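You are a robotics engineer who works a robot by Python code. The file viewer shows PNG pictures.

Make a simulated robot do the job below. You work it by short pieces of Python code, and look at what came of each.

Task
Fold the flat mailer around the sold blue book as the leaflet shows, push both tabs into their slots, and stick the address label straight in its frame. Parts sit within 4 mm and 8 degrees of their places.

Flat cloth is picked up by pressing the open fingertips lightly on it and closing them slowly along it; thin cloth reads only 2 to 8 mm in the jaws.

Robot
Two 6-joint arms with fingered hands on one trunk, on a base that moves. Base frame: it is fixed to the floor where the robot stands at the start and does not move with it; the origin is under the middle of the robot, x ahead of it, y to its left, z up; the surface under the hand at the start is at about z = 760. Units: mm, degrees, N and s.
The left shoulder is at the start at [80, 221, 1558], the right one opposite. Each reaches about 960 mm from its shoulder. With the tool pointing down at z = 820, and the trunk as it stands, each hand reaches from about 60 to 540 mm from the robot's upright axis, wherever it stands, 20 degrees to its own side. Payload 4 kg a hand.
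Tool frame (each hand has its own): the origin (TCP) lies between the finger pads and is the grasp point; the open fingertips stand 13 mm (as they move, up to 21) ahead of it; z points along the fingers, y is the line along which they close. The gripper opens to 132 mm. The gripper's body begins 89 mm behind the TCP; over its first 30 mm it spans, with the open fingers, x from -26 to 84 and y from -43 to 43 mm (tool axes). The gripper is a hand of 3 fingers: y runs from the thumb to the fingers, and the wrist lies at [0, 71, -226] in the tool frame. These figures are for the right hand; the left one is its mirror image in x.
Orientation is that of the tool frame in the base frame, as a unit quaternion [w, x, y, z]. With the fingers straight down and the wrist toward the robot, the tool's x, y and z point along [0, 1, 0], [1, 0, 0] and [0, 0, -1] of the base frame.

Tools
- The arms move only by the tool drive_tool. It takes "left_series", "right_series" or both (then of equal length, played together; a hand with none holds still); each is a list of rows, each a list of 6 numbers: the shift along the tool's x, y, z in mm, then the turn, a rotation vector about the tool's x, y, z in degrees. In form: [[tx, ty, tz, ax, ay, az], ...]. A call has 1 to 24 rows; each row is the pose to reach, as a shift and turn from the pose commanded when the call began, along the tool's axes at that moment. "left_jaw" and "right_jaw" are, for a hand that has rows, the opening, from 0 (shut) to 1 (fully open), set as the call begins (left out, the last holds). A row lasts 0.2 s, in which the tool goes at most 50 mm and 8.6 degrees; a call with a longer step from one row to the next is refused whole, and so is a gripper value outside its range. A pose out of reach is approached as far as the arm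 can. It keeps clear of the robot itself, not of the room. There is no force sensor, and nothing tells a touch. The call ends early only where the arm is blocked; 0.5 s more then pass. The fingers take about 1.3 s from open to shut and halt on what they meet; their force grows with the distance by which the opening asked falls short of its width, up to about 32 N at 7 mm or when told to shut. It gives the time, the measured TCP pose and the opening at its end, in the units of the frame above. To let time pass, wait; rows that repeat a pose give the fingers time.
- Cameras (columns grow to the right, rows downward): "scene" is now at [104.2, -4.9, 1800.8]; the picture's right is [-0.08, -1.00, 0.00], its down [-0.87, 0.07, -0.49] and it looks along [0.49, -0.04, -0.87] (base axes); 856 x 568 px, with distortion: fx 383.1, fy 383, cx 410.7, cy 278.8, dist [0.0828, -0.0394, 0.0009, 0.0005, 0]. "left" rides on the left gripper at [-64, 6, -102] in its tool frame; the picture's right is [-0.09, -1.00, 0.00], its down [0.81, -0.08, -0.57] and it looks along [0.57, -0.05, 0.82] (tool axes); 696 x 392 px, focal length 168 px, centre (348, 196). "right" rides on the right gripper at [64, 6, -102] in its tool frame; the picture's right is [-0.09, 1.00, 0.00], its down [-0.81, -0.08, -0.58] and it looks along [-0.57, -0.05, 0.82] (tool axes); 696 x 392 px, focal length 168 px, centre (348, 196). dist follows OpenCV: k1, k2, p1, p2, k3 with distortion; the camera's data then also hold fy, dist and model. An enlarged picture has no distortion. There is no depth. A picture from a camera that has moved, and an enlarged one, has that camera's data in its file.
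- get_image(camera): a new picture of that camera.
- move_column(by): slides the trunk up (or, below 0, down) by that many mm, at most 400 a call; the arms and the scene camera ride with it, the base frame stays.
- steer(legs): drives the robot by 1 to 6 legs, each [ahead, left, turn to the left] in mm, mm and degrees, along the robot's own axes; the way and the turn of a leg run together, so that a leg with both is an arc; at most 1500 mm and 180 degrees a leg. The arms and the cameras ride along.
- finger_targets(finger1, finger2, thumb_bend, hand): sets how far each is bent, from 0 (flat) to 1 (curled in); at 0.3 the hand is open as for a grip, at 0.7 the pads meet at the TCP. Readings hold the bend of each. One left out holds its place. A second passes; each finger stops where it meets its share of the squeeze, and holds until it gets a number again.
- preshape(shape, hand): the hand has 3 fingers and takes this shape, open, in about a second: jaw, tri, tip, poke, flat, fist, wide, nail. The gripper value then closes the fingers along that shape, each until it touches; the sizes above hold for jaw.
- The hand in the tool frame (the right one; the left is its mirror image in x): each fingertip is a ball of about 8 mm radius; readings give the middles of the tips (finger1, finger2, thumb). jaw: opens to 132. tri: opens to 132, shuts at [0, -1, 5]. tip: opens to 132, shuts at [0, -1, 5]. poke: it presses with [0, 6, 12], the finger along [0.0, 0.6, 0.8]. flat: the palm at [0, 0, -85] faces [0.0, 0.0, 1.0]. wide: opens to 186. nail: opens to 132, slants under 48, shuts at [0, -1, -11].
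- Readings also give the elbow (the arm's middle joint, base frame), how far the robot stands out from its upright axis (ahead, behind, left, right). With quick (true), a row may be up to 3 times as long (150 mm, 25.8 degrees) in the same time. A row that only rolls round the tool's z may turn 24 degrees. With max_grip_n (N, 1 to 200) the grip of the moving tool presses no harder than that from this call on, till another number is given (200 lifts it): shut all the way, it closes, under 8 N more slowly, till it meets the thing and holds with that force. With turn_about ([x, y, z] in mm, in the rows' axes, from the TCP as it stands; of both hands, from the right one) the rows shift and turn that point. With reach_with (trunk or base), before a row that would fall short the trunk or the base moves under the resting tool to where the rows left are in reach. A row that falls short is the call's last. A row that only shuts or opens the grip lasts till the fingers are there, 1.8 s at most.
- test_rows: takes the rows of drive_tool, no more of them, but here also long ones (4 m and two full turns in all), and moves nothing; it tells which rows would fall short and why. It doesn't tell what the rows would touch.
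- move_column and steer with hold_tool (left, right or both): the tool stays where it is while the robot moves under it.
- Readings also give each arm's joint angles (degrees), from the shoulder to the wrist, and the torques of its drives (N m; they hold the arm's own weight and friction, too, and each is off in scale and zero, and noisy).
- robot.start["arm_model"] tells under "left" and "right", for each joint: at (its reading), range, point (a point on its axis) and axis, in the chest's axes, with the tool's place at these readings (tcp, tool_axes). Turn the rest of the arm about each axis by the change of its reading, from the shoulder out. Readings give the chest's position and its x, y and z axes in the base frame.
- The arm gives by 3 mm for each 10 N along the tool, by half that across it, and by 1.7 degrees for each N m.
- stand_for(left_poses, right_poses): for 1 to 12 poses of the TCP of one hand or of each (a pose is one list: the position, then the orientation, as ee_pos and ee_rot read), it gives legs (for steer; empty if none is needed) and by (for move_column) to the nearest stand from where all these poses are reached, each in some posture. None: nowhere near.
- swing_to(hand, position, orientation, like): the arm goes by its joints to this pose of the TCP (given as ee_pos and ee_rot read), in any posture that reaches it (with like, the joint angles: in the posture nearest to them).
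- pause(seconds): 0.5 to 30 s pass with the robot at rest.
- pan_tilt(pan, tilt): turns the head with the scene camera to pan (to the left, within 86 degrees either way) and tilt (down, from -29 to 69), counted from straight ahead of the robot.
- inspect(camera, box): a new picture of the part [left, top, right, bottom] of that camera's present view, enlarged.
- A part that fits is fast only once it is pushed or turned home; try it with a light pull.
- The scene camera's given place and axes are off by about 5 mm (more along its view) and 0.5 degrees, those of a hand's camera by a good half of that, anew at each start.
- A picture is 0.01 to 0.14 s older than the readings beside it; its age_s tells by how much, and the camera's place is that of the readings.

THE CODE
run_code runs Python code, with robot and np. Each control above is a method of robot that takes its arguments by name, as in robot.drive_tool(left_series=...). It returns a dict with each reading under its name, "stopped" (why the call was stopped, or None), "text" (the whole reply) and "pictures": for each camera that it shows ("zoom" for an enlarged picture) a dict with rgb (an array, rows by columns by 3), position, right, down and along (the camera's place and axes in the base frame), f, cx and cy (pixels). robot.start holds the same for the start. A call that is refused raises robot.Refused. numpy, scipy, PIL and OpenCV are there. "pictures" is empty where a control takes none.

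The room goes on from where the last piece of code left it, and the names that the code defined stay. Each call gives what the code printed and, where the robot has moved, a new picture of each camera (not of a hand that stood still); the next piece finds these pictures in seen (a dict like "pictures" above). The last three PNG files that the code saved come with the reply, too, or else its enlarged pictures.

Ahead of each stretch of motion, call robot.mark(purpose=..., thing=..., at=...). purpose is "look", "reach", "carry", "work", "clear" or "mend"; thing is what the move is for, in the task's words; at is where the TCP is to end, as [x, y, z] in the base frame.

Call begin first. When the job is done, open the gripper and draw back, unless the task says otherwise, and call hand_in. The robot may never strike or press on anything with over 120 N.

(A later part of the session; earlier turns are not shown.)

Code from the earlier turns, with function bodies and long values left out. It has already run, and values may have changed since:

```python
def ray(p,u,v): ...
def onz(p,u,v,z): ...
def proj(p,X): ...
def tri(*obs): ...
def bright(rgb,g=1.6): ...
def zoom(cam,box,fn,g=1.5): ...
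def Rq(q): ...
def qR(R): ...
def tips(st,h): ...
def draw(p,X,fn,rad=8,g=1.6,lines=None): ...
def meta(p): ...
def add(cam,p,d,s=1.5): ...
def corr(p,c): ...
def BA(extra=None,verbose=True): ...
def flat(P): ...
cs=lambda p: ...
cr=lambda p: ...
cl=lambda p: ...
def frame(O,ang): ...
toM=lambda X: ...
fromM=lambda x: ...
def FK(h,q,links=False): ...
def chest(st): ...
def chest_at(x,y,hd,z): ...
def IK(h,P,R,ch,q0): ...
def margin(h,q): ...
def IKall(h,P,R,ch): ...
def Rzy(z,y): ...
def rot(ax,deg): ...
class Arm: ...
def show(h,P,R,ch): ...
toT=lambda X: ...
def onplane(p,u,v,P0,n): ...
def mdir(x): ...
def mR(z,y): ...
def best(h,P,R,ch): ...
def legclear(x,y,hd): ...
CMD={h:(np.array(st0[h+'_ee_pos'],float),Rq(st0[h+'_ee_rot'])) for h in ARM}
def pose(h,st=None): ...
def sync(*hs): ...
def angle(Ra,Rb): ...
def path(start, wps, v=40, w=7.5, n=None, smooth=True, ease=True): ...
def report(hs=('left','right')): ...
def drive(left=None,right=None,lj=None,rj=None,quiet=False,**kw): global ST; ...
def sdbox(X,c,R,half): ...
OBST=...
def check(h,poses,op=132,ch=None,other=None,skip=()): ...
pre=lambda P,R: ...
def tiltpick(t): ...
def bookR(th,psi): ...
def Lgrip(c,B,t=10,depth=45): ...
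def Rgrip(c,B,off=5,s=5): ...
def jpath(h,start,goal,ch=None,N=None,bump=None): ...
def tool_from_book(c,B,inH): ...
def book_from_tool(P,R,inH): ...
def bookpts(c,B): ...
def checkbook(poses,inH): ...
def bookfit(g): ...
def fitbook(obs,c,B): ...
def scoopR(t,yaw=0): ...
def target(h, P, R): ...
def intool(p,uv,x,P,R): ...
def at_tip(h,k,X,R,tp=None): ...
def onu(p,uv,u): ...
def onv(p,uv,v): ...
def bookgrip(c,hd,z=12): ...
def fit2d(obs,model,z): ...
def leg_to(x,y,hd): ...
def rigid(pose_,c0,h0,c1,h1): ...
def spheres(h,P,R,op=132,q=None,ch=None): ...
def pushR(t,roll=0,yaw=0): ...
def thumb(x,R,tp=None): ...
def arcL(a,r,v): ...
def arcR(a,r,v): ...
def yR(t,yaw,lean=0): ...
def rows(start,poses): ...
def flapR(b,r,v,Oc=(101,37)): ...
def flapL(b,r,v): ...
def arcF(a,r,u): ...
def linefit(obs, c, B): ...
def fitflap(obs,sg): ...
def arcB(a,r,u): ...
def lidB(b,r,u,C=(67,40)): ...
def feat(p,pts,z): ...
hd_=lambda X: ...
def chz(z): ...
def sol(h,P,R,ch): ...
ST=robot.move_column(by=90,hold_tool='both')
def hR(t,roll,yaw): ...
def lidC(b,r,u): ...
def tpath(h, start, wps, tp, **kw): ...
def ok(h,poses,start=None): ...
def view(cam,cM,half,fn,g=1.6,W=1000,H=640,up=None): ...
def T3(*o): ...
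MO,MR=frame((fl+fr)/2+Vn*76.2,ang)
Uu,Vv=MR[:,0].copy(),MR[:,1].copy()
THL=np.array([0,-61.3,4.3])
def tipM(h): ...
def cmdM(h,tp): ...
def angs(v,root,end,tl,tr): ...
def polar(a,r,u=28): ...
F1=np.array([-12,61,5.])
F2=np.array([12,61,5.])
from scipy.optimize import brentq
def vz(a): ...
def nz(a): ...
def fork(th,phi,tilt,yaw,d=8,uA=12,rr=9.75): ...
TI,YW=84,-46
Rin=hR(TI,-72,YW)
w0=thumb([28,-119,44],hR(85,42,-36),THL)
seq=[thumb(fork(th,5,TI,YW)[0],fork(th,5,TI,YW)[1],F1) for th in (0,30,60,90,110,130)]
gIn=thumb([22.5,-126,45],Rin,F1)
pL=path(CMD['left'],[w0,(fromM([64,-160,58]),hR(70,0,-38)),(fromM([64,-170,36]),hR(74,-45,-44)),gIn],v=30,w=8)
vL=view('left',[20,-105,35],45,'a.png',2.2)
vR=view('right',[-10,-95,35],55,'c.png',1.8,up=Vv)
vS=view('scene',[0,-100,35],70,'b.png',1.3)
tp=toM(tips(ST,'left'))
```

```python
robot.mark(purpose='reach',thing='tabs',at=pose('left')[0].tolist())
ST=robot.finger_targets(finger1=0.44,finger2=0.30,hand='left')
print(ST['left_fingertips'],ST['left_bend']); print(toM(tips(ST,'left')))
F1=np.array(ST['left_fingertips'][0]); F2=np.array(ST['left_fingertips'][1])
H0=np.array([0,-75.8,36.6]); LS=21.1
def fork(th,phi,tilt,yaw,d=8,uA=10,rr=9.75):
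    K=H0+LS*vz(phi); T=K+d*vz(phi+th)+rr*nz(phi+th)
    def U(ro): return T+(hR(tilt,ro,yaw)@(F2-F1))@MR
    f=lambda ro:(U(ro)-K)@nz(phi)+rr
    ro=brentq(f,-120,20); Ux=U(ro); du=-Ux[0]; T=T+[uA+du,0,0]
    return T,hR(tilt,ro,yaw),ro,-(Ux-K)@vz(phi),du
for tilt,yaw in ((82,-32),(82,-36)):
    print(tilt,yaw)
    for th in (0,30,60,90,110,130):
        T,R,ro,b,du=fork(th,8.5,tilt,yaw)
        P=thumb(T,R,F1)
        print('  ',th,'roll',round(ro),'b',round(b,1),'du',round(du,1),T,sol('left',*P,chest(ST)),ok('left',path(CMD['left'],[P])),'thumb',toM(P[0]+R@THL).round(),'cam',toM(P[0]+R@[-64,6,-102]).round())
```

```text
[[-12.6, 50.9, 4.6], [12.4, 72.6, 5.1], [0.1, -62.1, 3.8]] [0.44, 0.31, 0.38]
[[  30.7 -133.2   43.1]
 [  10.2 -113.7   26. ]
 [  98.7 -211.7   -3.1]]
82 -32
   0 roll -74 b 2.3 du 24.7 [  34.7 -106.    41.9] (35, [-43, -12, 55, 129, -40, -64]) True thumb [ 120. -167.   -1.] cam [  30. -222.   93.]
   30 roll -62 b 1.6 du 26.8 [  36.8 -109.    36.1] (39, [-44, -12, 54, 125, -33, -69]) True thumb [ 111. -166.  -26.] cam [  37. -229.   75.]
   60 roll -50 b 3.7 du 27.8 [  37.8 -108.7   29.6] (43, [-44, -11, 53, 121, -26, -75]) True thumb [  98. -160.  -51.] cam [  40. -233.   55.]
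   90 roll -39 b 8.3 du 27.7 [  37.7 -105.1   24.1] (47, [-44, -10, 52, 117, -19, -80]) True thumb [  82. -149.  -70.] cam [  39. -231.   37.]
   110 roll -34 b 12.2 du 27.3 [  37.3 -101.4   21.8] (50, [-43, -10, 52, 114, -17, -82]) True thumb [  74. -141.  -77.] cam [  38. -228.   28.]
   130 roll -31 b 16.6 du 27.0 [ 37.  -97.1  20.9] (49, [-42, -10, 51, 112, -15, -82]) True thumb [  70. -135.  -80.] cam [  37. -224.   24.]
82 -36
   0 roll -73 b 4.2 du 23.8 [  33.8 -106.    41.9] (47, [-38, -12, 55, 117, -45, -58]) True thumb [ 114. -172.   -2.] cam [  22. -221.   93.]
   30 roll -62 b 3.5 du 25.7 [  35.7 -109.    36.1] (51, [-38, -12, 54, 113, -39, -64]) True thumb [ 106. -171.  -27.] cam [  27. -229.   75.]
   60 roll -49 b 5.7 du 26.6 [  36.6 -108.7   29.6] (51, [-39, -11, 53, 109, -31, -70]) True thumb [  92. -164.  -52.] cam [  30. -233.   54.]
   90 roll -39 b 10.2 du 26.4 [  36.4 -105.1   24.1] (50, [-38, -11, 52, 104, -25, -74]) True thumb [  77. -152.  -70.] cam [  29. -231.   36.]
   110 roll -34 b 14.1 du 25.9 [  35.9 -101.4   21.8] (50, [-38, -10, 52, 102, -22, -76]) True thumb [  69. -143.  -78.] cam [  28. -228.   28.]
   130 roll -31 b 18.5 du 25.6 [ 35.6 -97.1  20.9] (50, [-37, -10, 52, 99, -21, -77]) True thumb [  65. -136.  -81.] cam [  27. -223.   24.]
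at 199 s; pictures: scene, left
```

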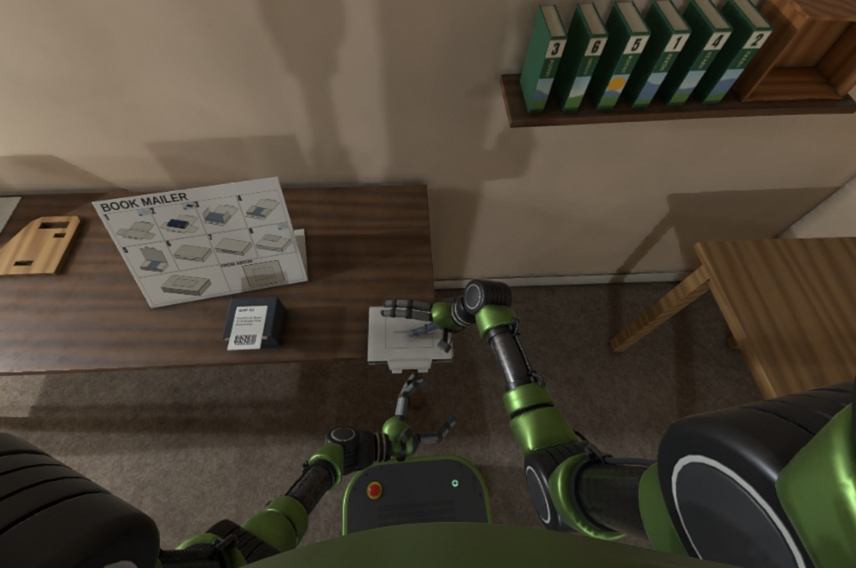

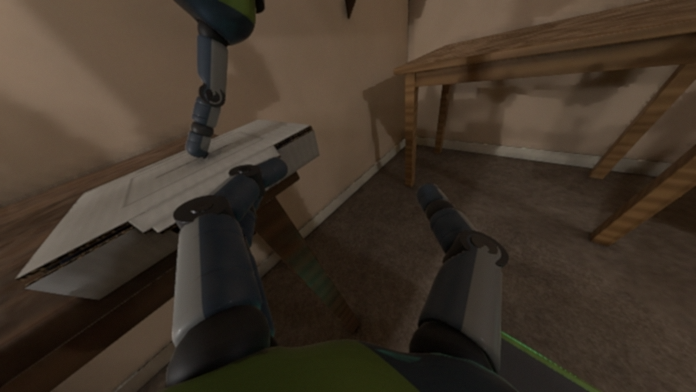

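```python
def fk(th,yaw,phi=8.5,u=34,d=8,extra=0):
    T,R,ro,b,du=fork(th,phi,82,yaw,d); T[0]=u
    return T,hR(82,ro+extra,yaw)
Ri=hR(82,-86,-36)
wps=[([33,-125,44],hR(82,-84,-39)),([33.5,-114,43.8],Ri),([34,-106,43.4],Ri)]
pA=tpath('left',CMD['left'],wps,F1,v=7,w=6)
pB=tpath('left',pA[-1],[fk(0,-36),fk(22,-36),fk(45,-36)],F1,v=2.5,w=5)
print(len(pA),len(pB),ok('left',pA+pB))
for P,R in pA+pB: print(toM(P+R@F1),toM(P+R@F2))
assert ok('left',pA+pB) is True
robot.mark(purpose='work',thing='tabs',at=pB[-1][0].tolist())
drive(left=pA+pB)
def look():
    global vL,vR,vS
    print(toM(tips(ST,'left'))[:2],ST['left_fingertips'],'holder',tipM('right'))
    vL=view('left',[20,-98,30],50,'a.png',2.2)
    vR=view('right',[-10,-92,33],55,'c.png',1.8,up=Vv)
    vS=view('scene',[0,-95,35],70,'b.png',1.3)
look()
```

```text
7 8 True
[  29.9 -132.6   43. ] [   9.2 -114.3   24.8]
[  31.5 -129.8   43.6] [  10.7 -113.7   23.5]
[  32.7 -126.2   44. ] [  12.1 -112.3   22. ]
[  33.4 -121.3   44. ] [  12.9 -108.8   21.2]
[  33.5 -114.7   43.8] [  12.9 -103.1   20.6]
[  33.8 -108.7   43.6] [ 13.3 -97.2  20.3]
[  34.  -106.    43.4] [ 13.5 -94.5  20.1]
[  34.  -106.    43.3] [ 12.7 -93.8  21.1]
[  34.  -106.    42.9] [ 11.5 -92.5  22.7]
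[  34.  -106.    42.1] [ 10.4 -91.4  24.1]
[  34.  -106.7   40.8] [  9.6 -91.1  24.7]
[  34.  -108.3   38.5] [  8.9 -91.9  24.4]
[  34.  -108.9   36.3] [  8.3 -91.7  24.4]
[  34.  -109.2   33.9] [  7.9 -91.2  24.5]
[  34.  -109.3   32.8] [  7.7 -91.   24.5]
left M [  57.8 -138.1   -5. ] err(M) [ 1.4 -0.3  0.3] ang 1.0 w 101.9 q [-39, -12, 54, 113, -35, -68]
t 202.5 stopped None chest [-113.8, -23.4, 1477.9]
[[  33.7 -105.9   33.8]
 [  13.1  -90.9   21.1]] [[-12.2, 54.2, 6.6], [12.4, 68.5, 8.1], [0.1, -62.1, 3.8]] holder [  5.4 -10.9  50. ]
at 203 s; pictures: scene, left, a.png, c.png, b.png
```

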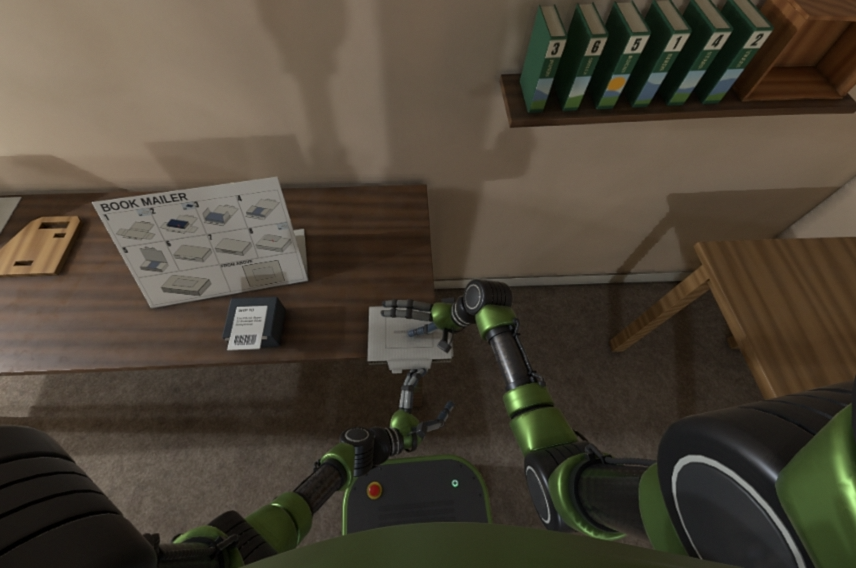

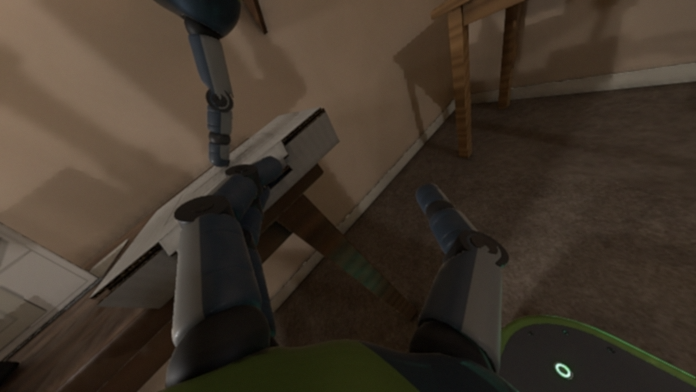

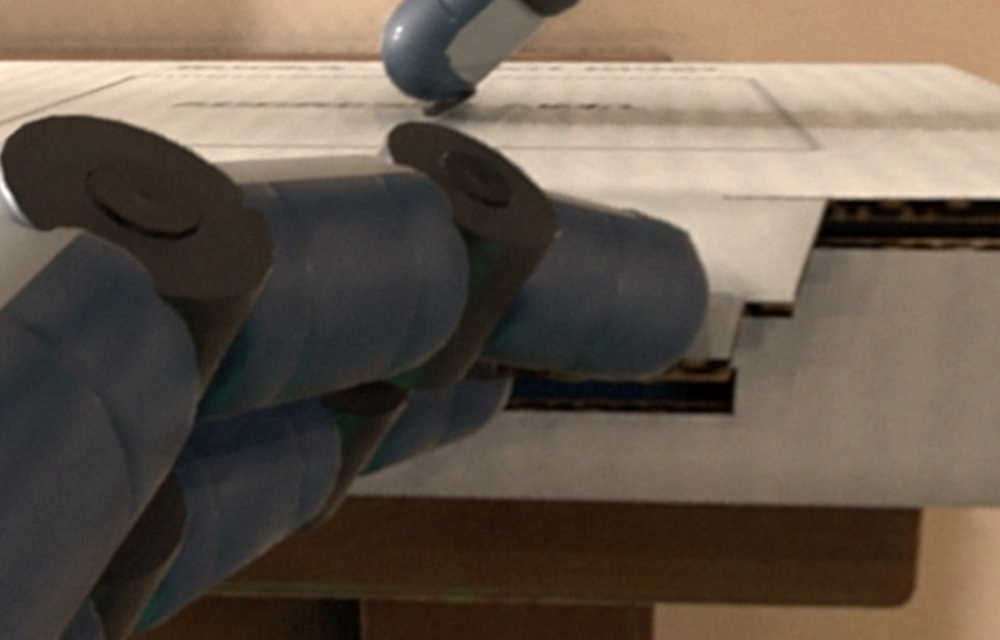

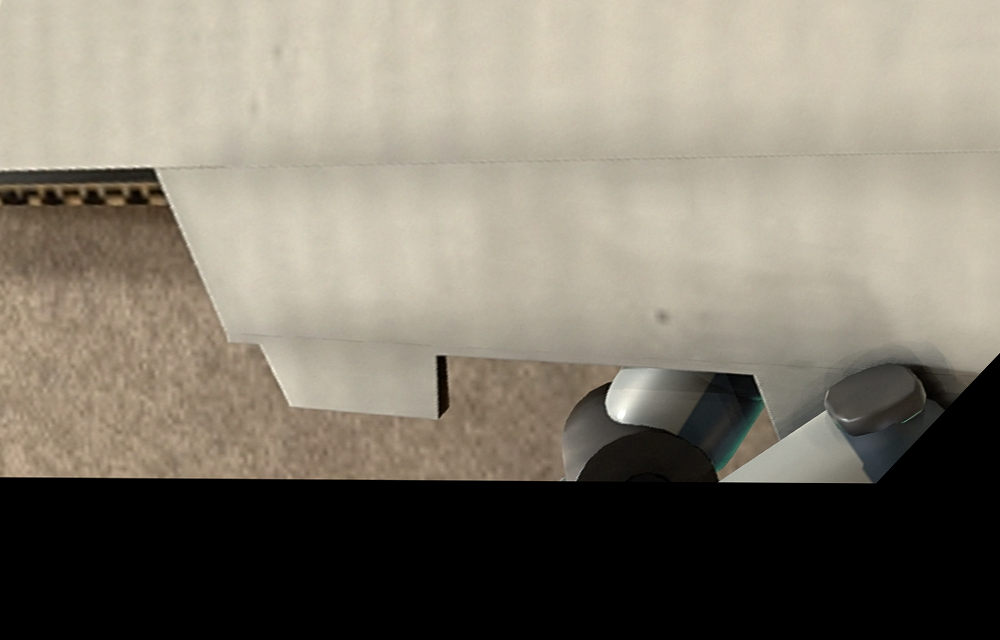

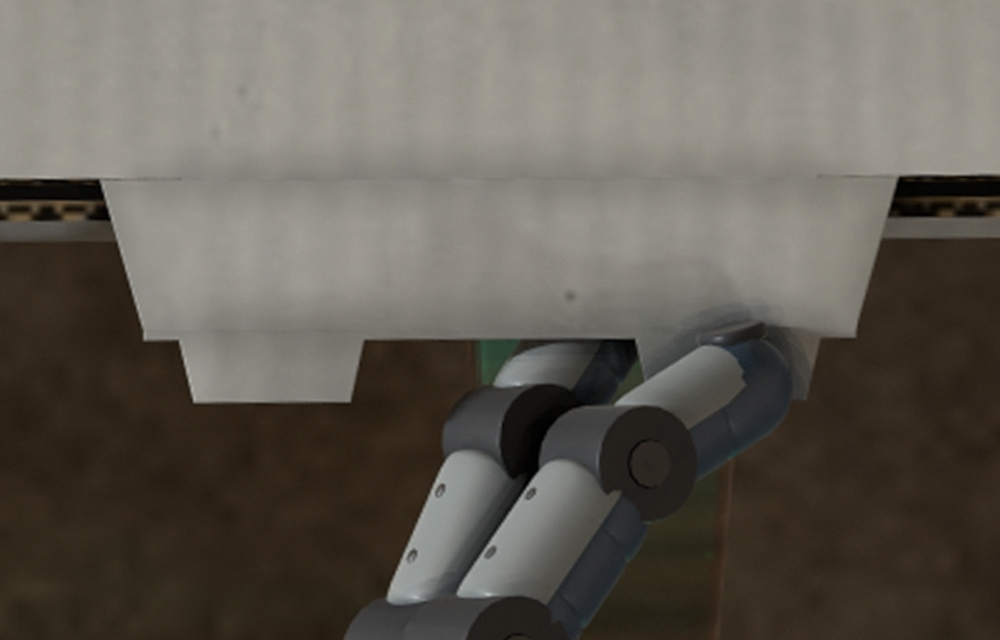

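```python
angs(vR,(155,168),(228,342),(290,405),(437,418))
def angsR(rs,rl,es,el,ts,tl):
    a,b,c=[T3((vS,*s),(vL,*l)) for s,l in ((rs,rl),(es,el),(ts,tl))]
    f=lambda p,q:(round(np.degrees(np.arctan2(p[2]-q[2],p[1]-q[1])),1),round(np.hypot(p[2]-q[2],p[1]-q[1]),1))
    print('R root',a,'end',b,'tip',c,'strip',f(a[0],b[0]),'tab',f(b[0],c[0]))
angsR((898,176),(826,199),(856,337),(794,302),(806,400),(731,360))
print(ST['left_joint torques'],ST['left_bend'])
```

```text
root [-56.2 -74.8  37.7] end [-50.1 -96.4  31.8] tip [ -43.2 -104.3   28.2] [ -21.1 -104.3   28.6] strip (np.float64(15.2), np.float64(22.4)) tab (np.float64(23.1), np.float64(8.6))
R root (array([ 55.6, -75. ,  38.3]), [0.3, 0.3]) end (array([ 49.5, -96.6,  32. ]), [0.4, 0.4]) tip (array([  42.6, -104.8,   28.4]), [0.3, 0.3]) strip (np.float64(16.2), np.float64(22.6)) tab (np.float64(23.7), np.float64(8.9))
[1.25, 3.11, 0.12, 7.07, 0.32, 0.16, -0.14] [0.42, 0.33, 0.38]
at 203 s; pictures: none, as the robot has not moved
```

```python
print('top ball',T3((vS,742,380),(vL,622,292)))
tp=toM(tips(ST,'left'))
vL=view('left',[34,-102,30],22,'a.png',2.4)
vS=view('scene',[25,-102,30],35,'b.png',1.3)
draw(vL,[fromM(t) for t in tp[:2]],'a.png',8,2.4)
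draw(vS,[fromM(t) for t in tp[:2]],'b.png',8,1.4)
vR=view('right',[22,-98,30],25,'c.png',1.8,up=Vv)
draw(vR,[fromM(t) for t in tp[:2]],'c.png',8,1.8)
```

```text
top ball (array([  32.9, -103.7,   34.6]), [0.9, 0.9])
at 203 s; pictures: a.png, b.png, c.png
```

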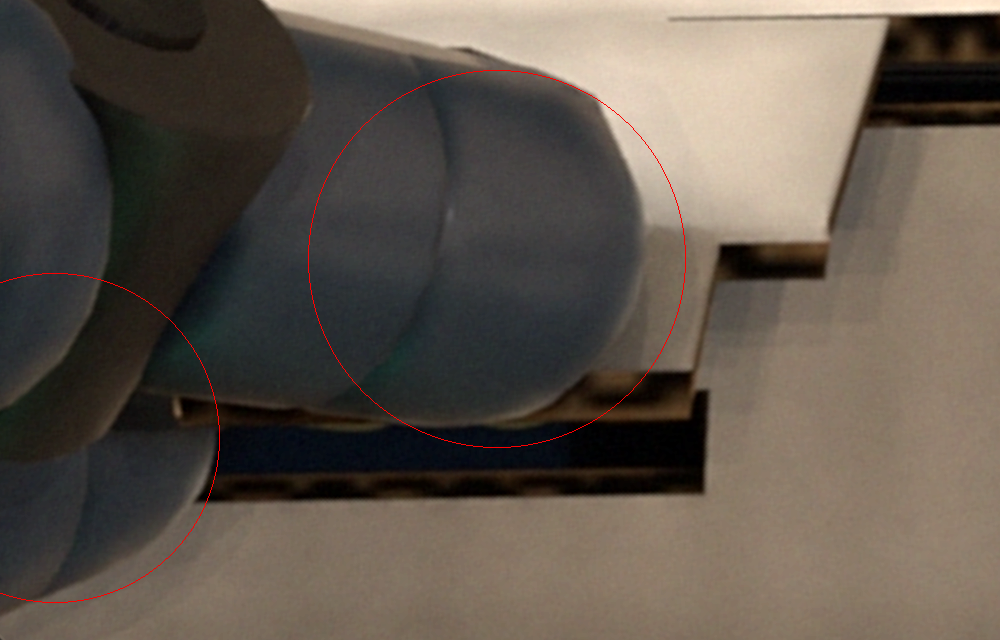

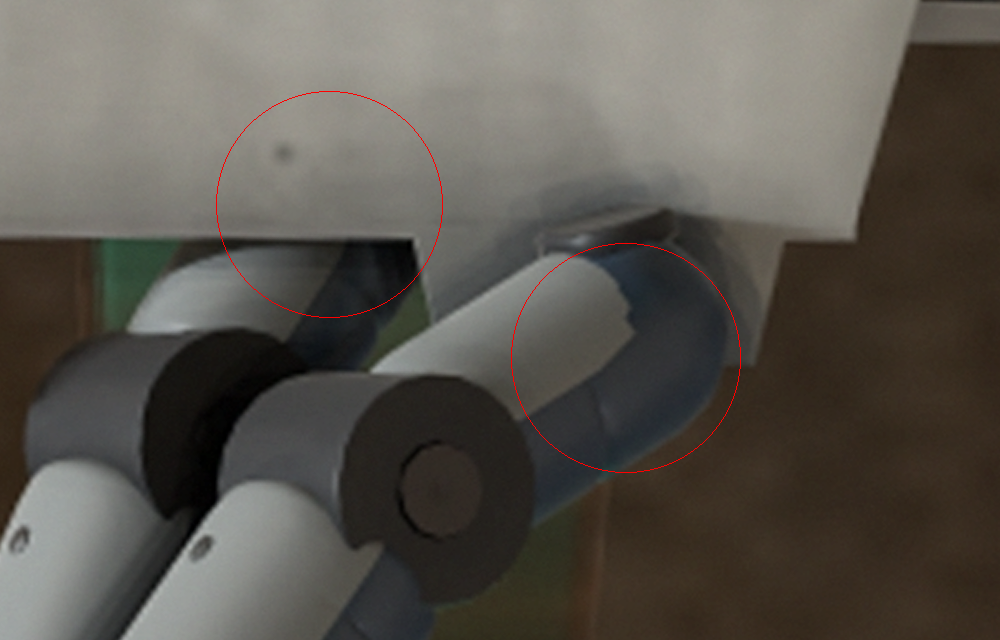

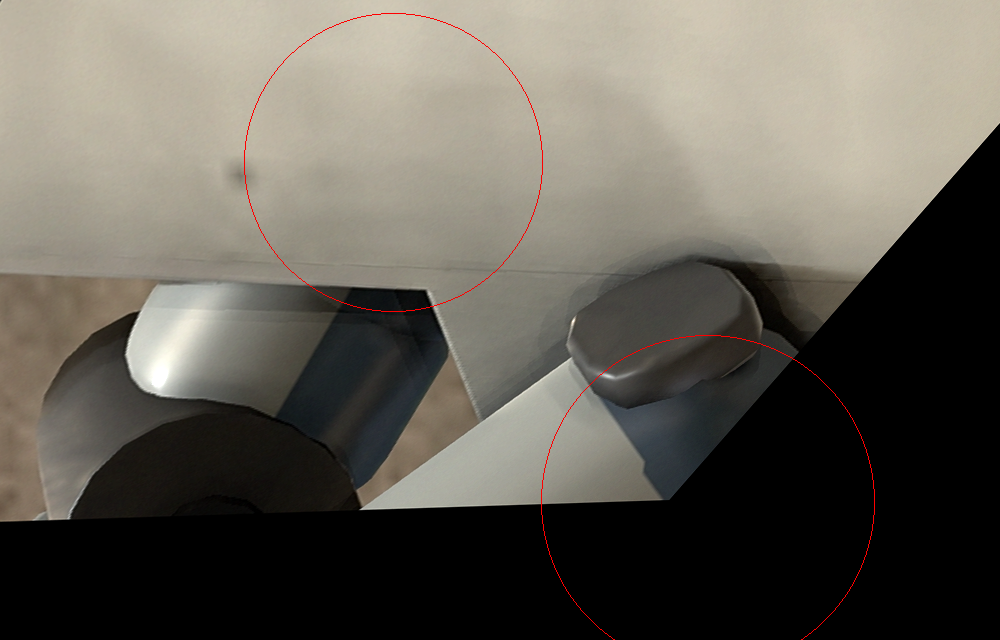

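```python
P,R=CMD['left']
drive(left=path(CMD['left'],[(P+mdir([-3.5,-1,0.5]),R)],n=2))
ST=robot.finger_targets(finger1=0.51,finger2=0.25,hand='left')
print(ST['left_bend'],ST['left_joint torques']); report(['left'])
look()
```

```text
left M [  58.1 -138.8   -3.2] err(M) [5.2 0.1 1.6] ang 0.9 w 103.4 q [-39, -12, 54, 111, -36, -67]
t 203.5 stopped None chest [-113.7, -24.4, 1478.0]
[0.42, 0.33, 0.38] [0.99, 0.64, 0.27, 4.4, 0.12, -0.03, -0.11]
left M [  56.8 -136.6   -4. ] err(M) [3.9 2.3 0.8] ang 0.9 w 102.1 q [-39, -12, 54, 112, -36, -67]
t 204.7 stopped None chest [-113.5, -24.0, 1478.1]
[[  30.9 -104.8   35.1]
 [  12.2  -89.2   22.4]] [[-11.6, 55.2, 4.9], [12.2, 68.7, 8.1], [0.1, -62.1, 3.8]] holder [  3.9 -11.3  49.6]
at 205 s; pictures: scene, a.png, c.png, b.png
```

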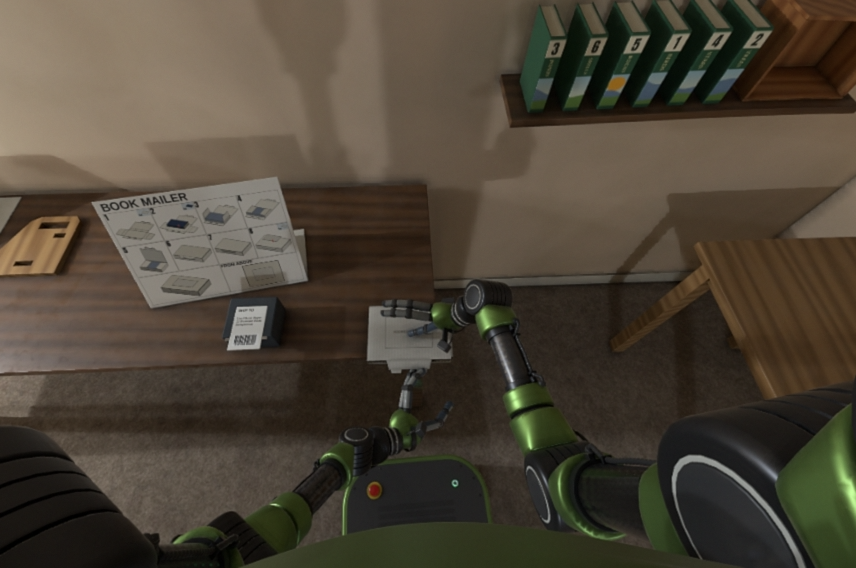

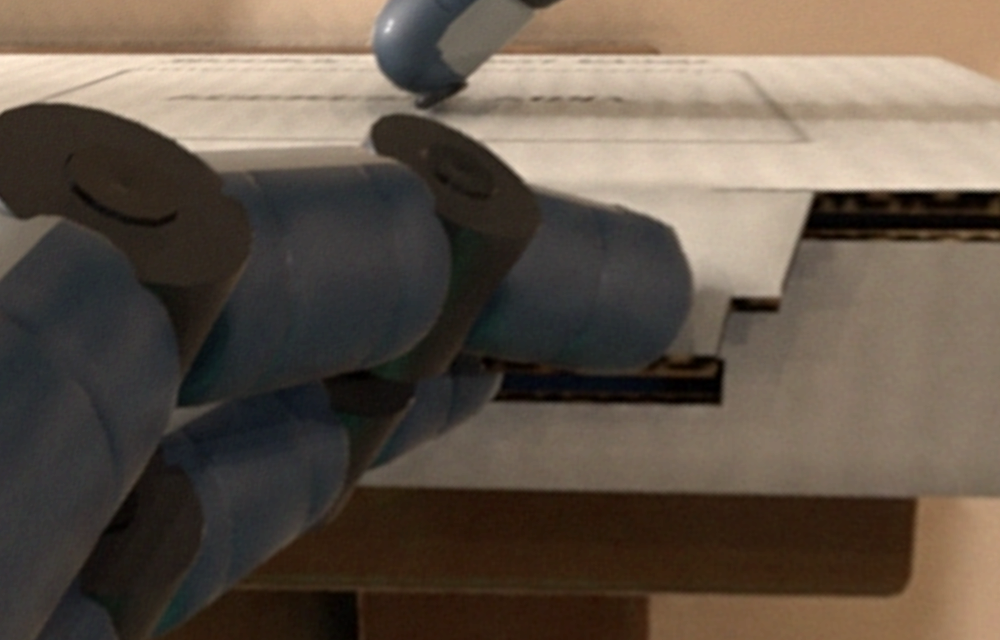

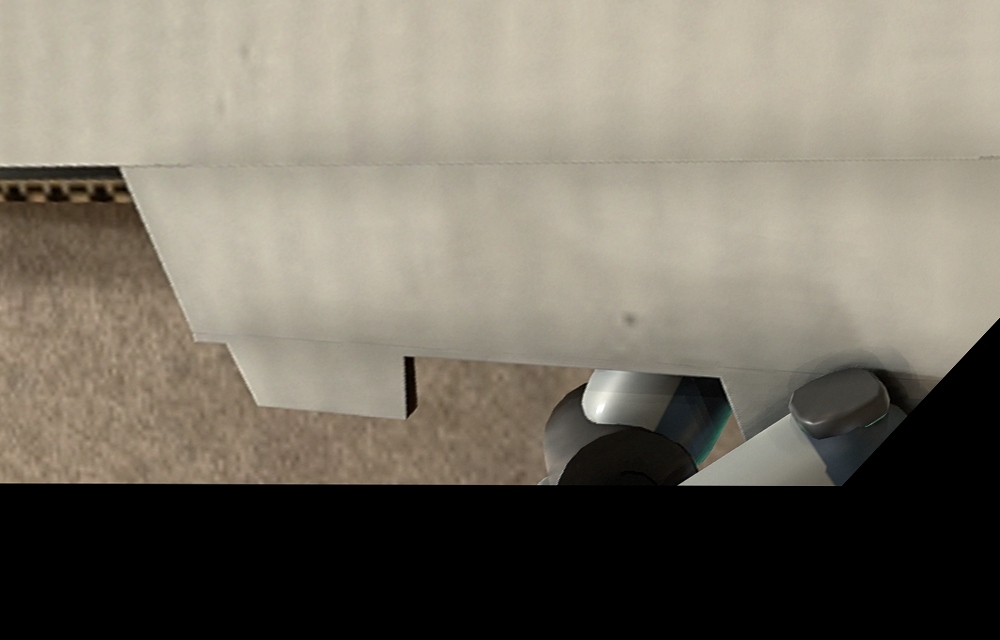

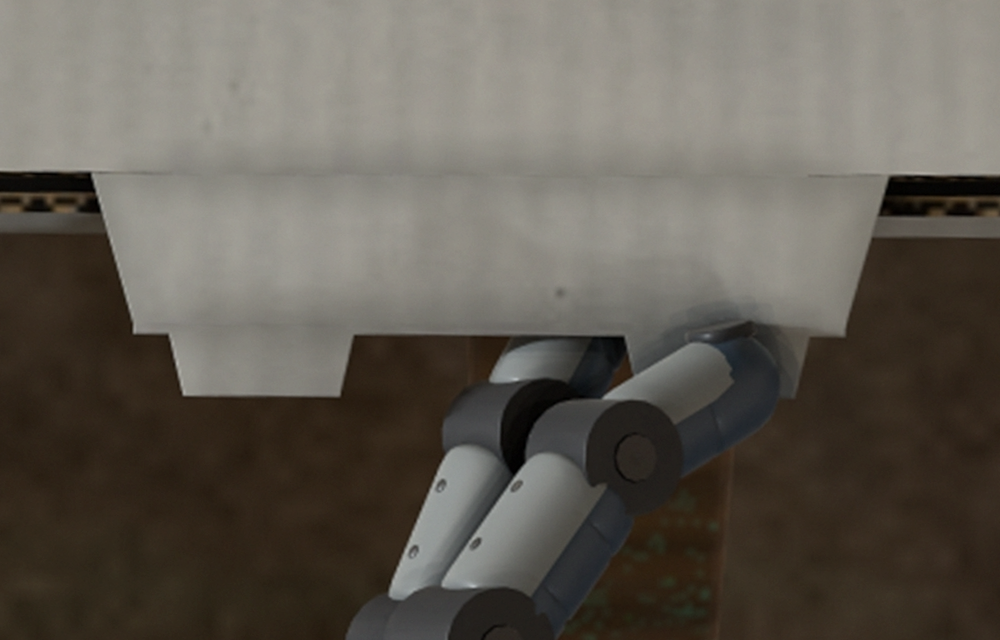

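```python
pL=tpath('left',CMD['left'],[([31,-108,38],hR(82,-67,-36)),([30,-109.5,43.5],hR(82,-81,-37))],F1,v=4,w=7,n=5)
for P,R in pL: print(toM(P+R@F1),toM(P+R@F2))
robot.mark(purpose='mend',thing='tabs',at=pL[-1][0].tolist())
drive(left=pL)
ST=robot.finger_targets(finger1=0.49,finger2=0.28,hand='left')
print(ST['left_bend'],ST['left_joint torques']); report(['left'])
look()
```

```text
[  30.8 -109.2   34.8] [  4.8 -91.5  24.5]
[  31.  -108.1   37.4] [  5.8 -91.5  23.7]
[  30.9 -108.1   39.9] [  6.9 -92.8  23. ]
[  30.4 -108.8   42.4] [  7.9 -94.9  22.5]
[  30.  -109.5   43.5] [  8.3 -96.2  22.3]
left M [  65.1 -142.8   23.5] err(M) [ 1.   1.6 -0.4] ang 0.4 w 80.6 q [-38, -12, 55, 121, -51, -55]
t 206.3 stopped None chest [-113.4, -22.2, 1477.3]
[0.49, 0.28, 0.38] [1.05, 2.54, 0.66, 5.44, 0.23, -0.94, -0.06]
left M [  65.2 -142.9   23.7] err(M) [ 1.1  1.6 -0.2] ang 0.4 w 89.9 q [-38, -12, 55, 121, -51, -56]
t 207.8 stopped None chest [-113.8, -22.4, 1477.3]
[[  38.3 -113.2   41. ]
 [   6.4  -92.4   22.8]] [[-11.9, 41.7, 5.0], [12.0, 76.5, 4.8], [0.1, -62.1, 3.8]] holder [  4.6 -10.   49.3]
at 208 s; pictures: scene, left, a.png, c.png, b.png
```

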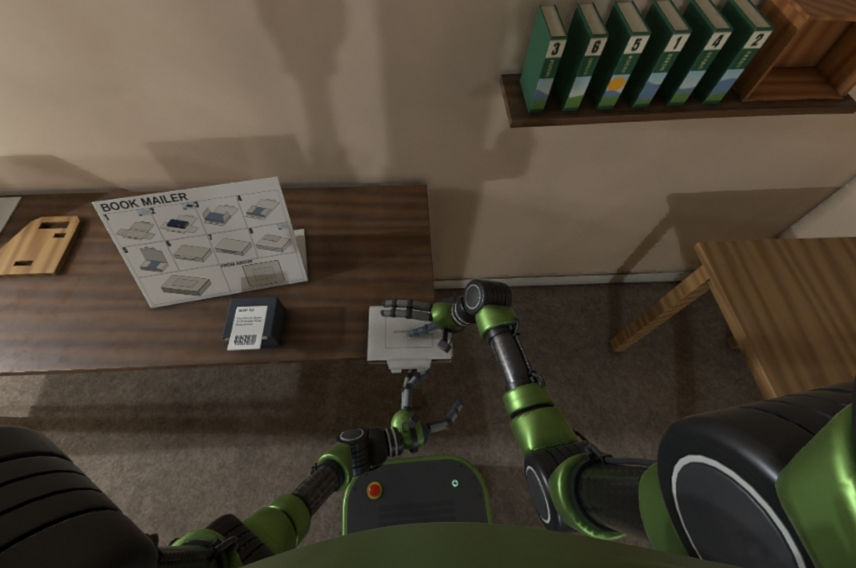

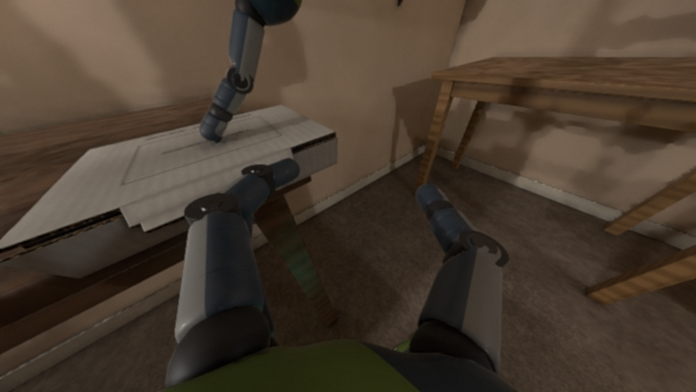

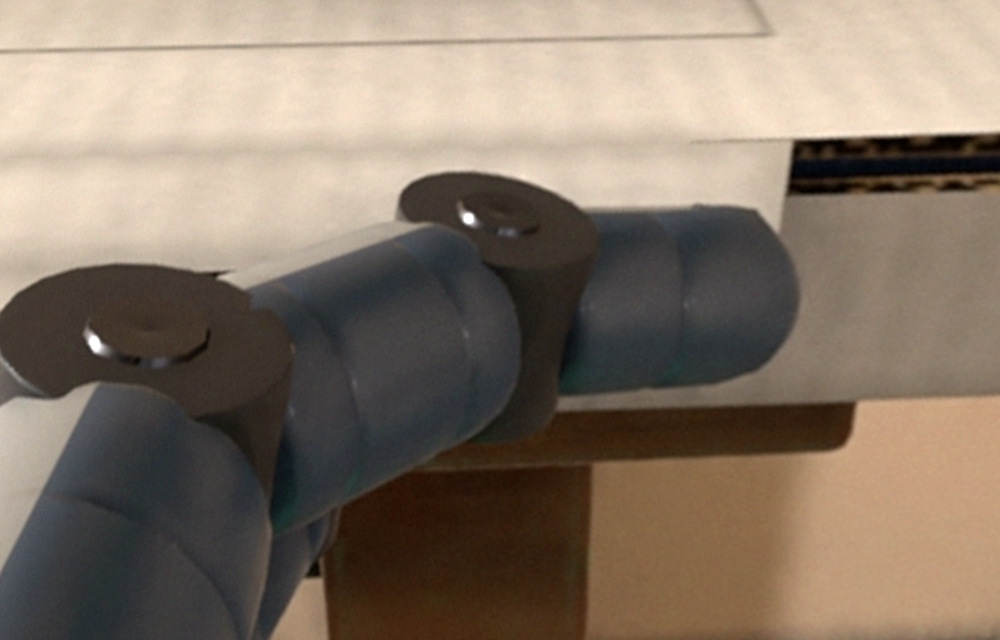

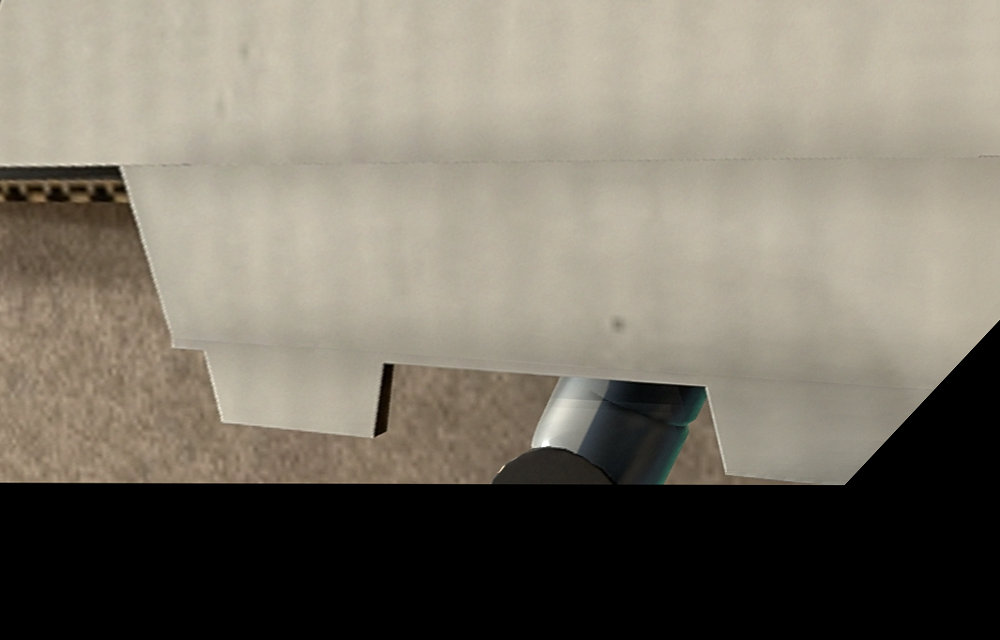

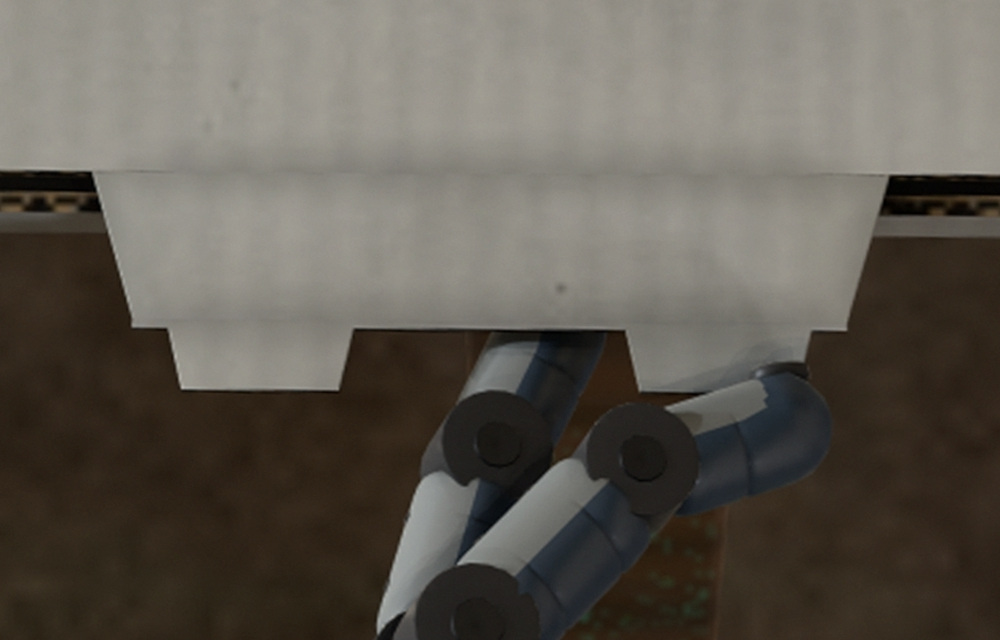

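```python
angs(vR,(120,166),(172,347),(222,422),(374,437))
z=lambda uv,h:toM(onz(vS,*uv,760+h))
print('nail top edge',z((781,369),45.5),z((781,362),45.5),'tab tip',z((639,391),34),'band',z((626,330),35.2),z((847,330),35.2),'root',z((889,175),38.3),z((92,171),38.3))
print('ball',z((774,434),41),'reading',toM(tips(ST,'left'))[0])
vS2=view('scene',[36,-104,38],20,'b.png',1.6)
```

```text
root [-56.2 -74.7  42.8] end [-50.1 -96.2  41.2] tip [ -43.2 -104.8   40.5] [ -21.1 -104.7   41.4] strip (np.float64(4.4), np.float64(21.5)) tab (np.float64(1.5), np.float64(8.5))
nail top edge [  38.9 -105.4   45.5] [  38.9 -104.4   45.5] tab tip [  19.4 -105.1   34. ] band [ 17.6 -96.6  35.2] [ 48.5 -96.6  35.2] root [ 54.6 -74.9  38.3] [-57.3 -74.   38.3]
ball [  38.  -113.4   41. ] reading [  38.3 -113.2   41. ]
at 208 s; pictures: b.png
```

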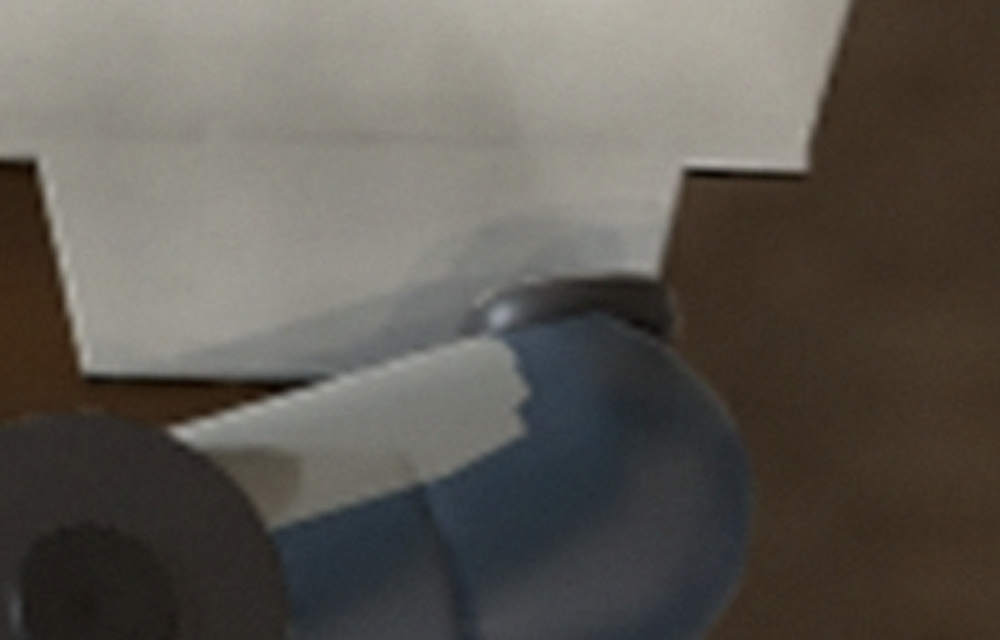

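```python
F1=np.array([-11.9,41.7,5.0]); F2=np.array([12,76.5,4.8]); NT=F1+[4.5,5.0,6.5]
H0=np.array([0,-74.4,36.6])
def fk2(th,phi,yaw,defl=0,d=7.3,u=34,tilt=82):
    K=H0+LS*vz(phi); N=K+d*vz(phi+th)+1.75*nz(phi+th); N[0]=u
    U=lambda ro:N+(hR(tilt,ro,yaw)@(F2-[0,defl,0]-NT))@MR
    ro=brentq(lambda ro:(U(ro)-K)@nz(phi)+10,-110,10)
    print('th',th,'roll',round(ro,1),'b',round(-(U(ro)-K)@vz(phi),1),'N',N,'U',U(ro))
    return N,hR(tilt,ro,yaw)
print(cmdM('left',NT),toM(pose('left')[0]+pose('left')[1]@NT))
off=np.array([-0.8,-1.2,0])
a0=fk2(0,7,-37); a1=fk2(20,12,-37,4); a2=fk2(45,15,-37,5)
wps=[(a0[0]+off+[0,0,1.5],hR(82,-79,-37))]+[(a[0]+off,a[1]) for a in (a0,a1,a2)]
pL=tpath('left',CMD['left'],wps,NT,v=2,w=4)
print(len(pL),ok('left',pL))
for P,R in pL: print(toM(P+R@NT),toM(P+R@F2))
assert ok('left',pL) is True
robot.mark(purpose='work',thing='tabs',at=pL[-1][0].tolist())
drive(left=pL); print(ST['left_joint torques'])
look()
```

```text
[  36.3 -106.7   36.8] [  37.4 -105.1   36.4]
th 0 roll -75.3 b 5.1 N [  34.  -102.8   34.9] U [  2.1 -89.   24.7]
th 20 roll -66.8 b 3.6 N [  34.  -102.2   29.8] U [  4.3 -89.4  23.2]
th 45 roll -58.8 b 5.5 N [ 34.  -99.9  25.7] U [  4.7 -86.8  22.9]
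9 True
[  35.  -105.6   36.8] [  3.8 -92.8  23.6]
[  33.5 -104.2   36.6] [  2.1 -91.3  24. ]
[  33.2 -104.    35.8] [  1.5 -90.6  24.5]
[  33.2 -104.    33.9] [  1.1 -89.9  24.8]
[  33.2 -103.7   31.9] [  0.9 -89.1  24.7]
[  33.2 -103.4   30. ] [  0.7 -88.3  24.7]
[  33.2 -102.7   28.2] [  0.7 -87.3  25. ]
[  33.2 -101.7   26.4] [  0.7 -85.9  25.3]
[  33.2 -101.1   25.7] [  0.7 -85.2  25.5]
left M [  54.9 -137.3   -4.4] err(M) [ 2.3 -2.  -1.5] ang 0.5 w 89.5 q [-36, -12, 53, 110, -39, -66]
t 210.1 stopped None chest [-114.4, -22.2, 1477.1]
[0.27, 4.05, 0.5, 8.59, 0.46, -0.34, -0.01]
[[  37.5 -111.2   26.3]
 [   5.5  -88.5   21.2]] [[-12.1, 41.8, 6.1], [12.5, 72.7, 5.6], [0.1, -62.1, 3.8]] holder [ 3.9 -9.7 51.3]
at 210 s; pictures: scene, left, a.png, c.png, b.png
```

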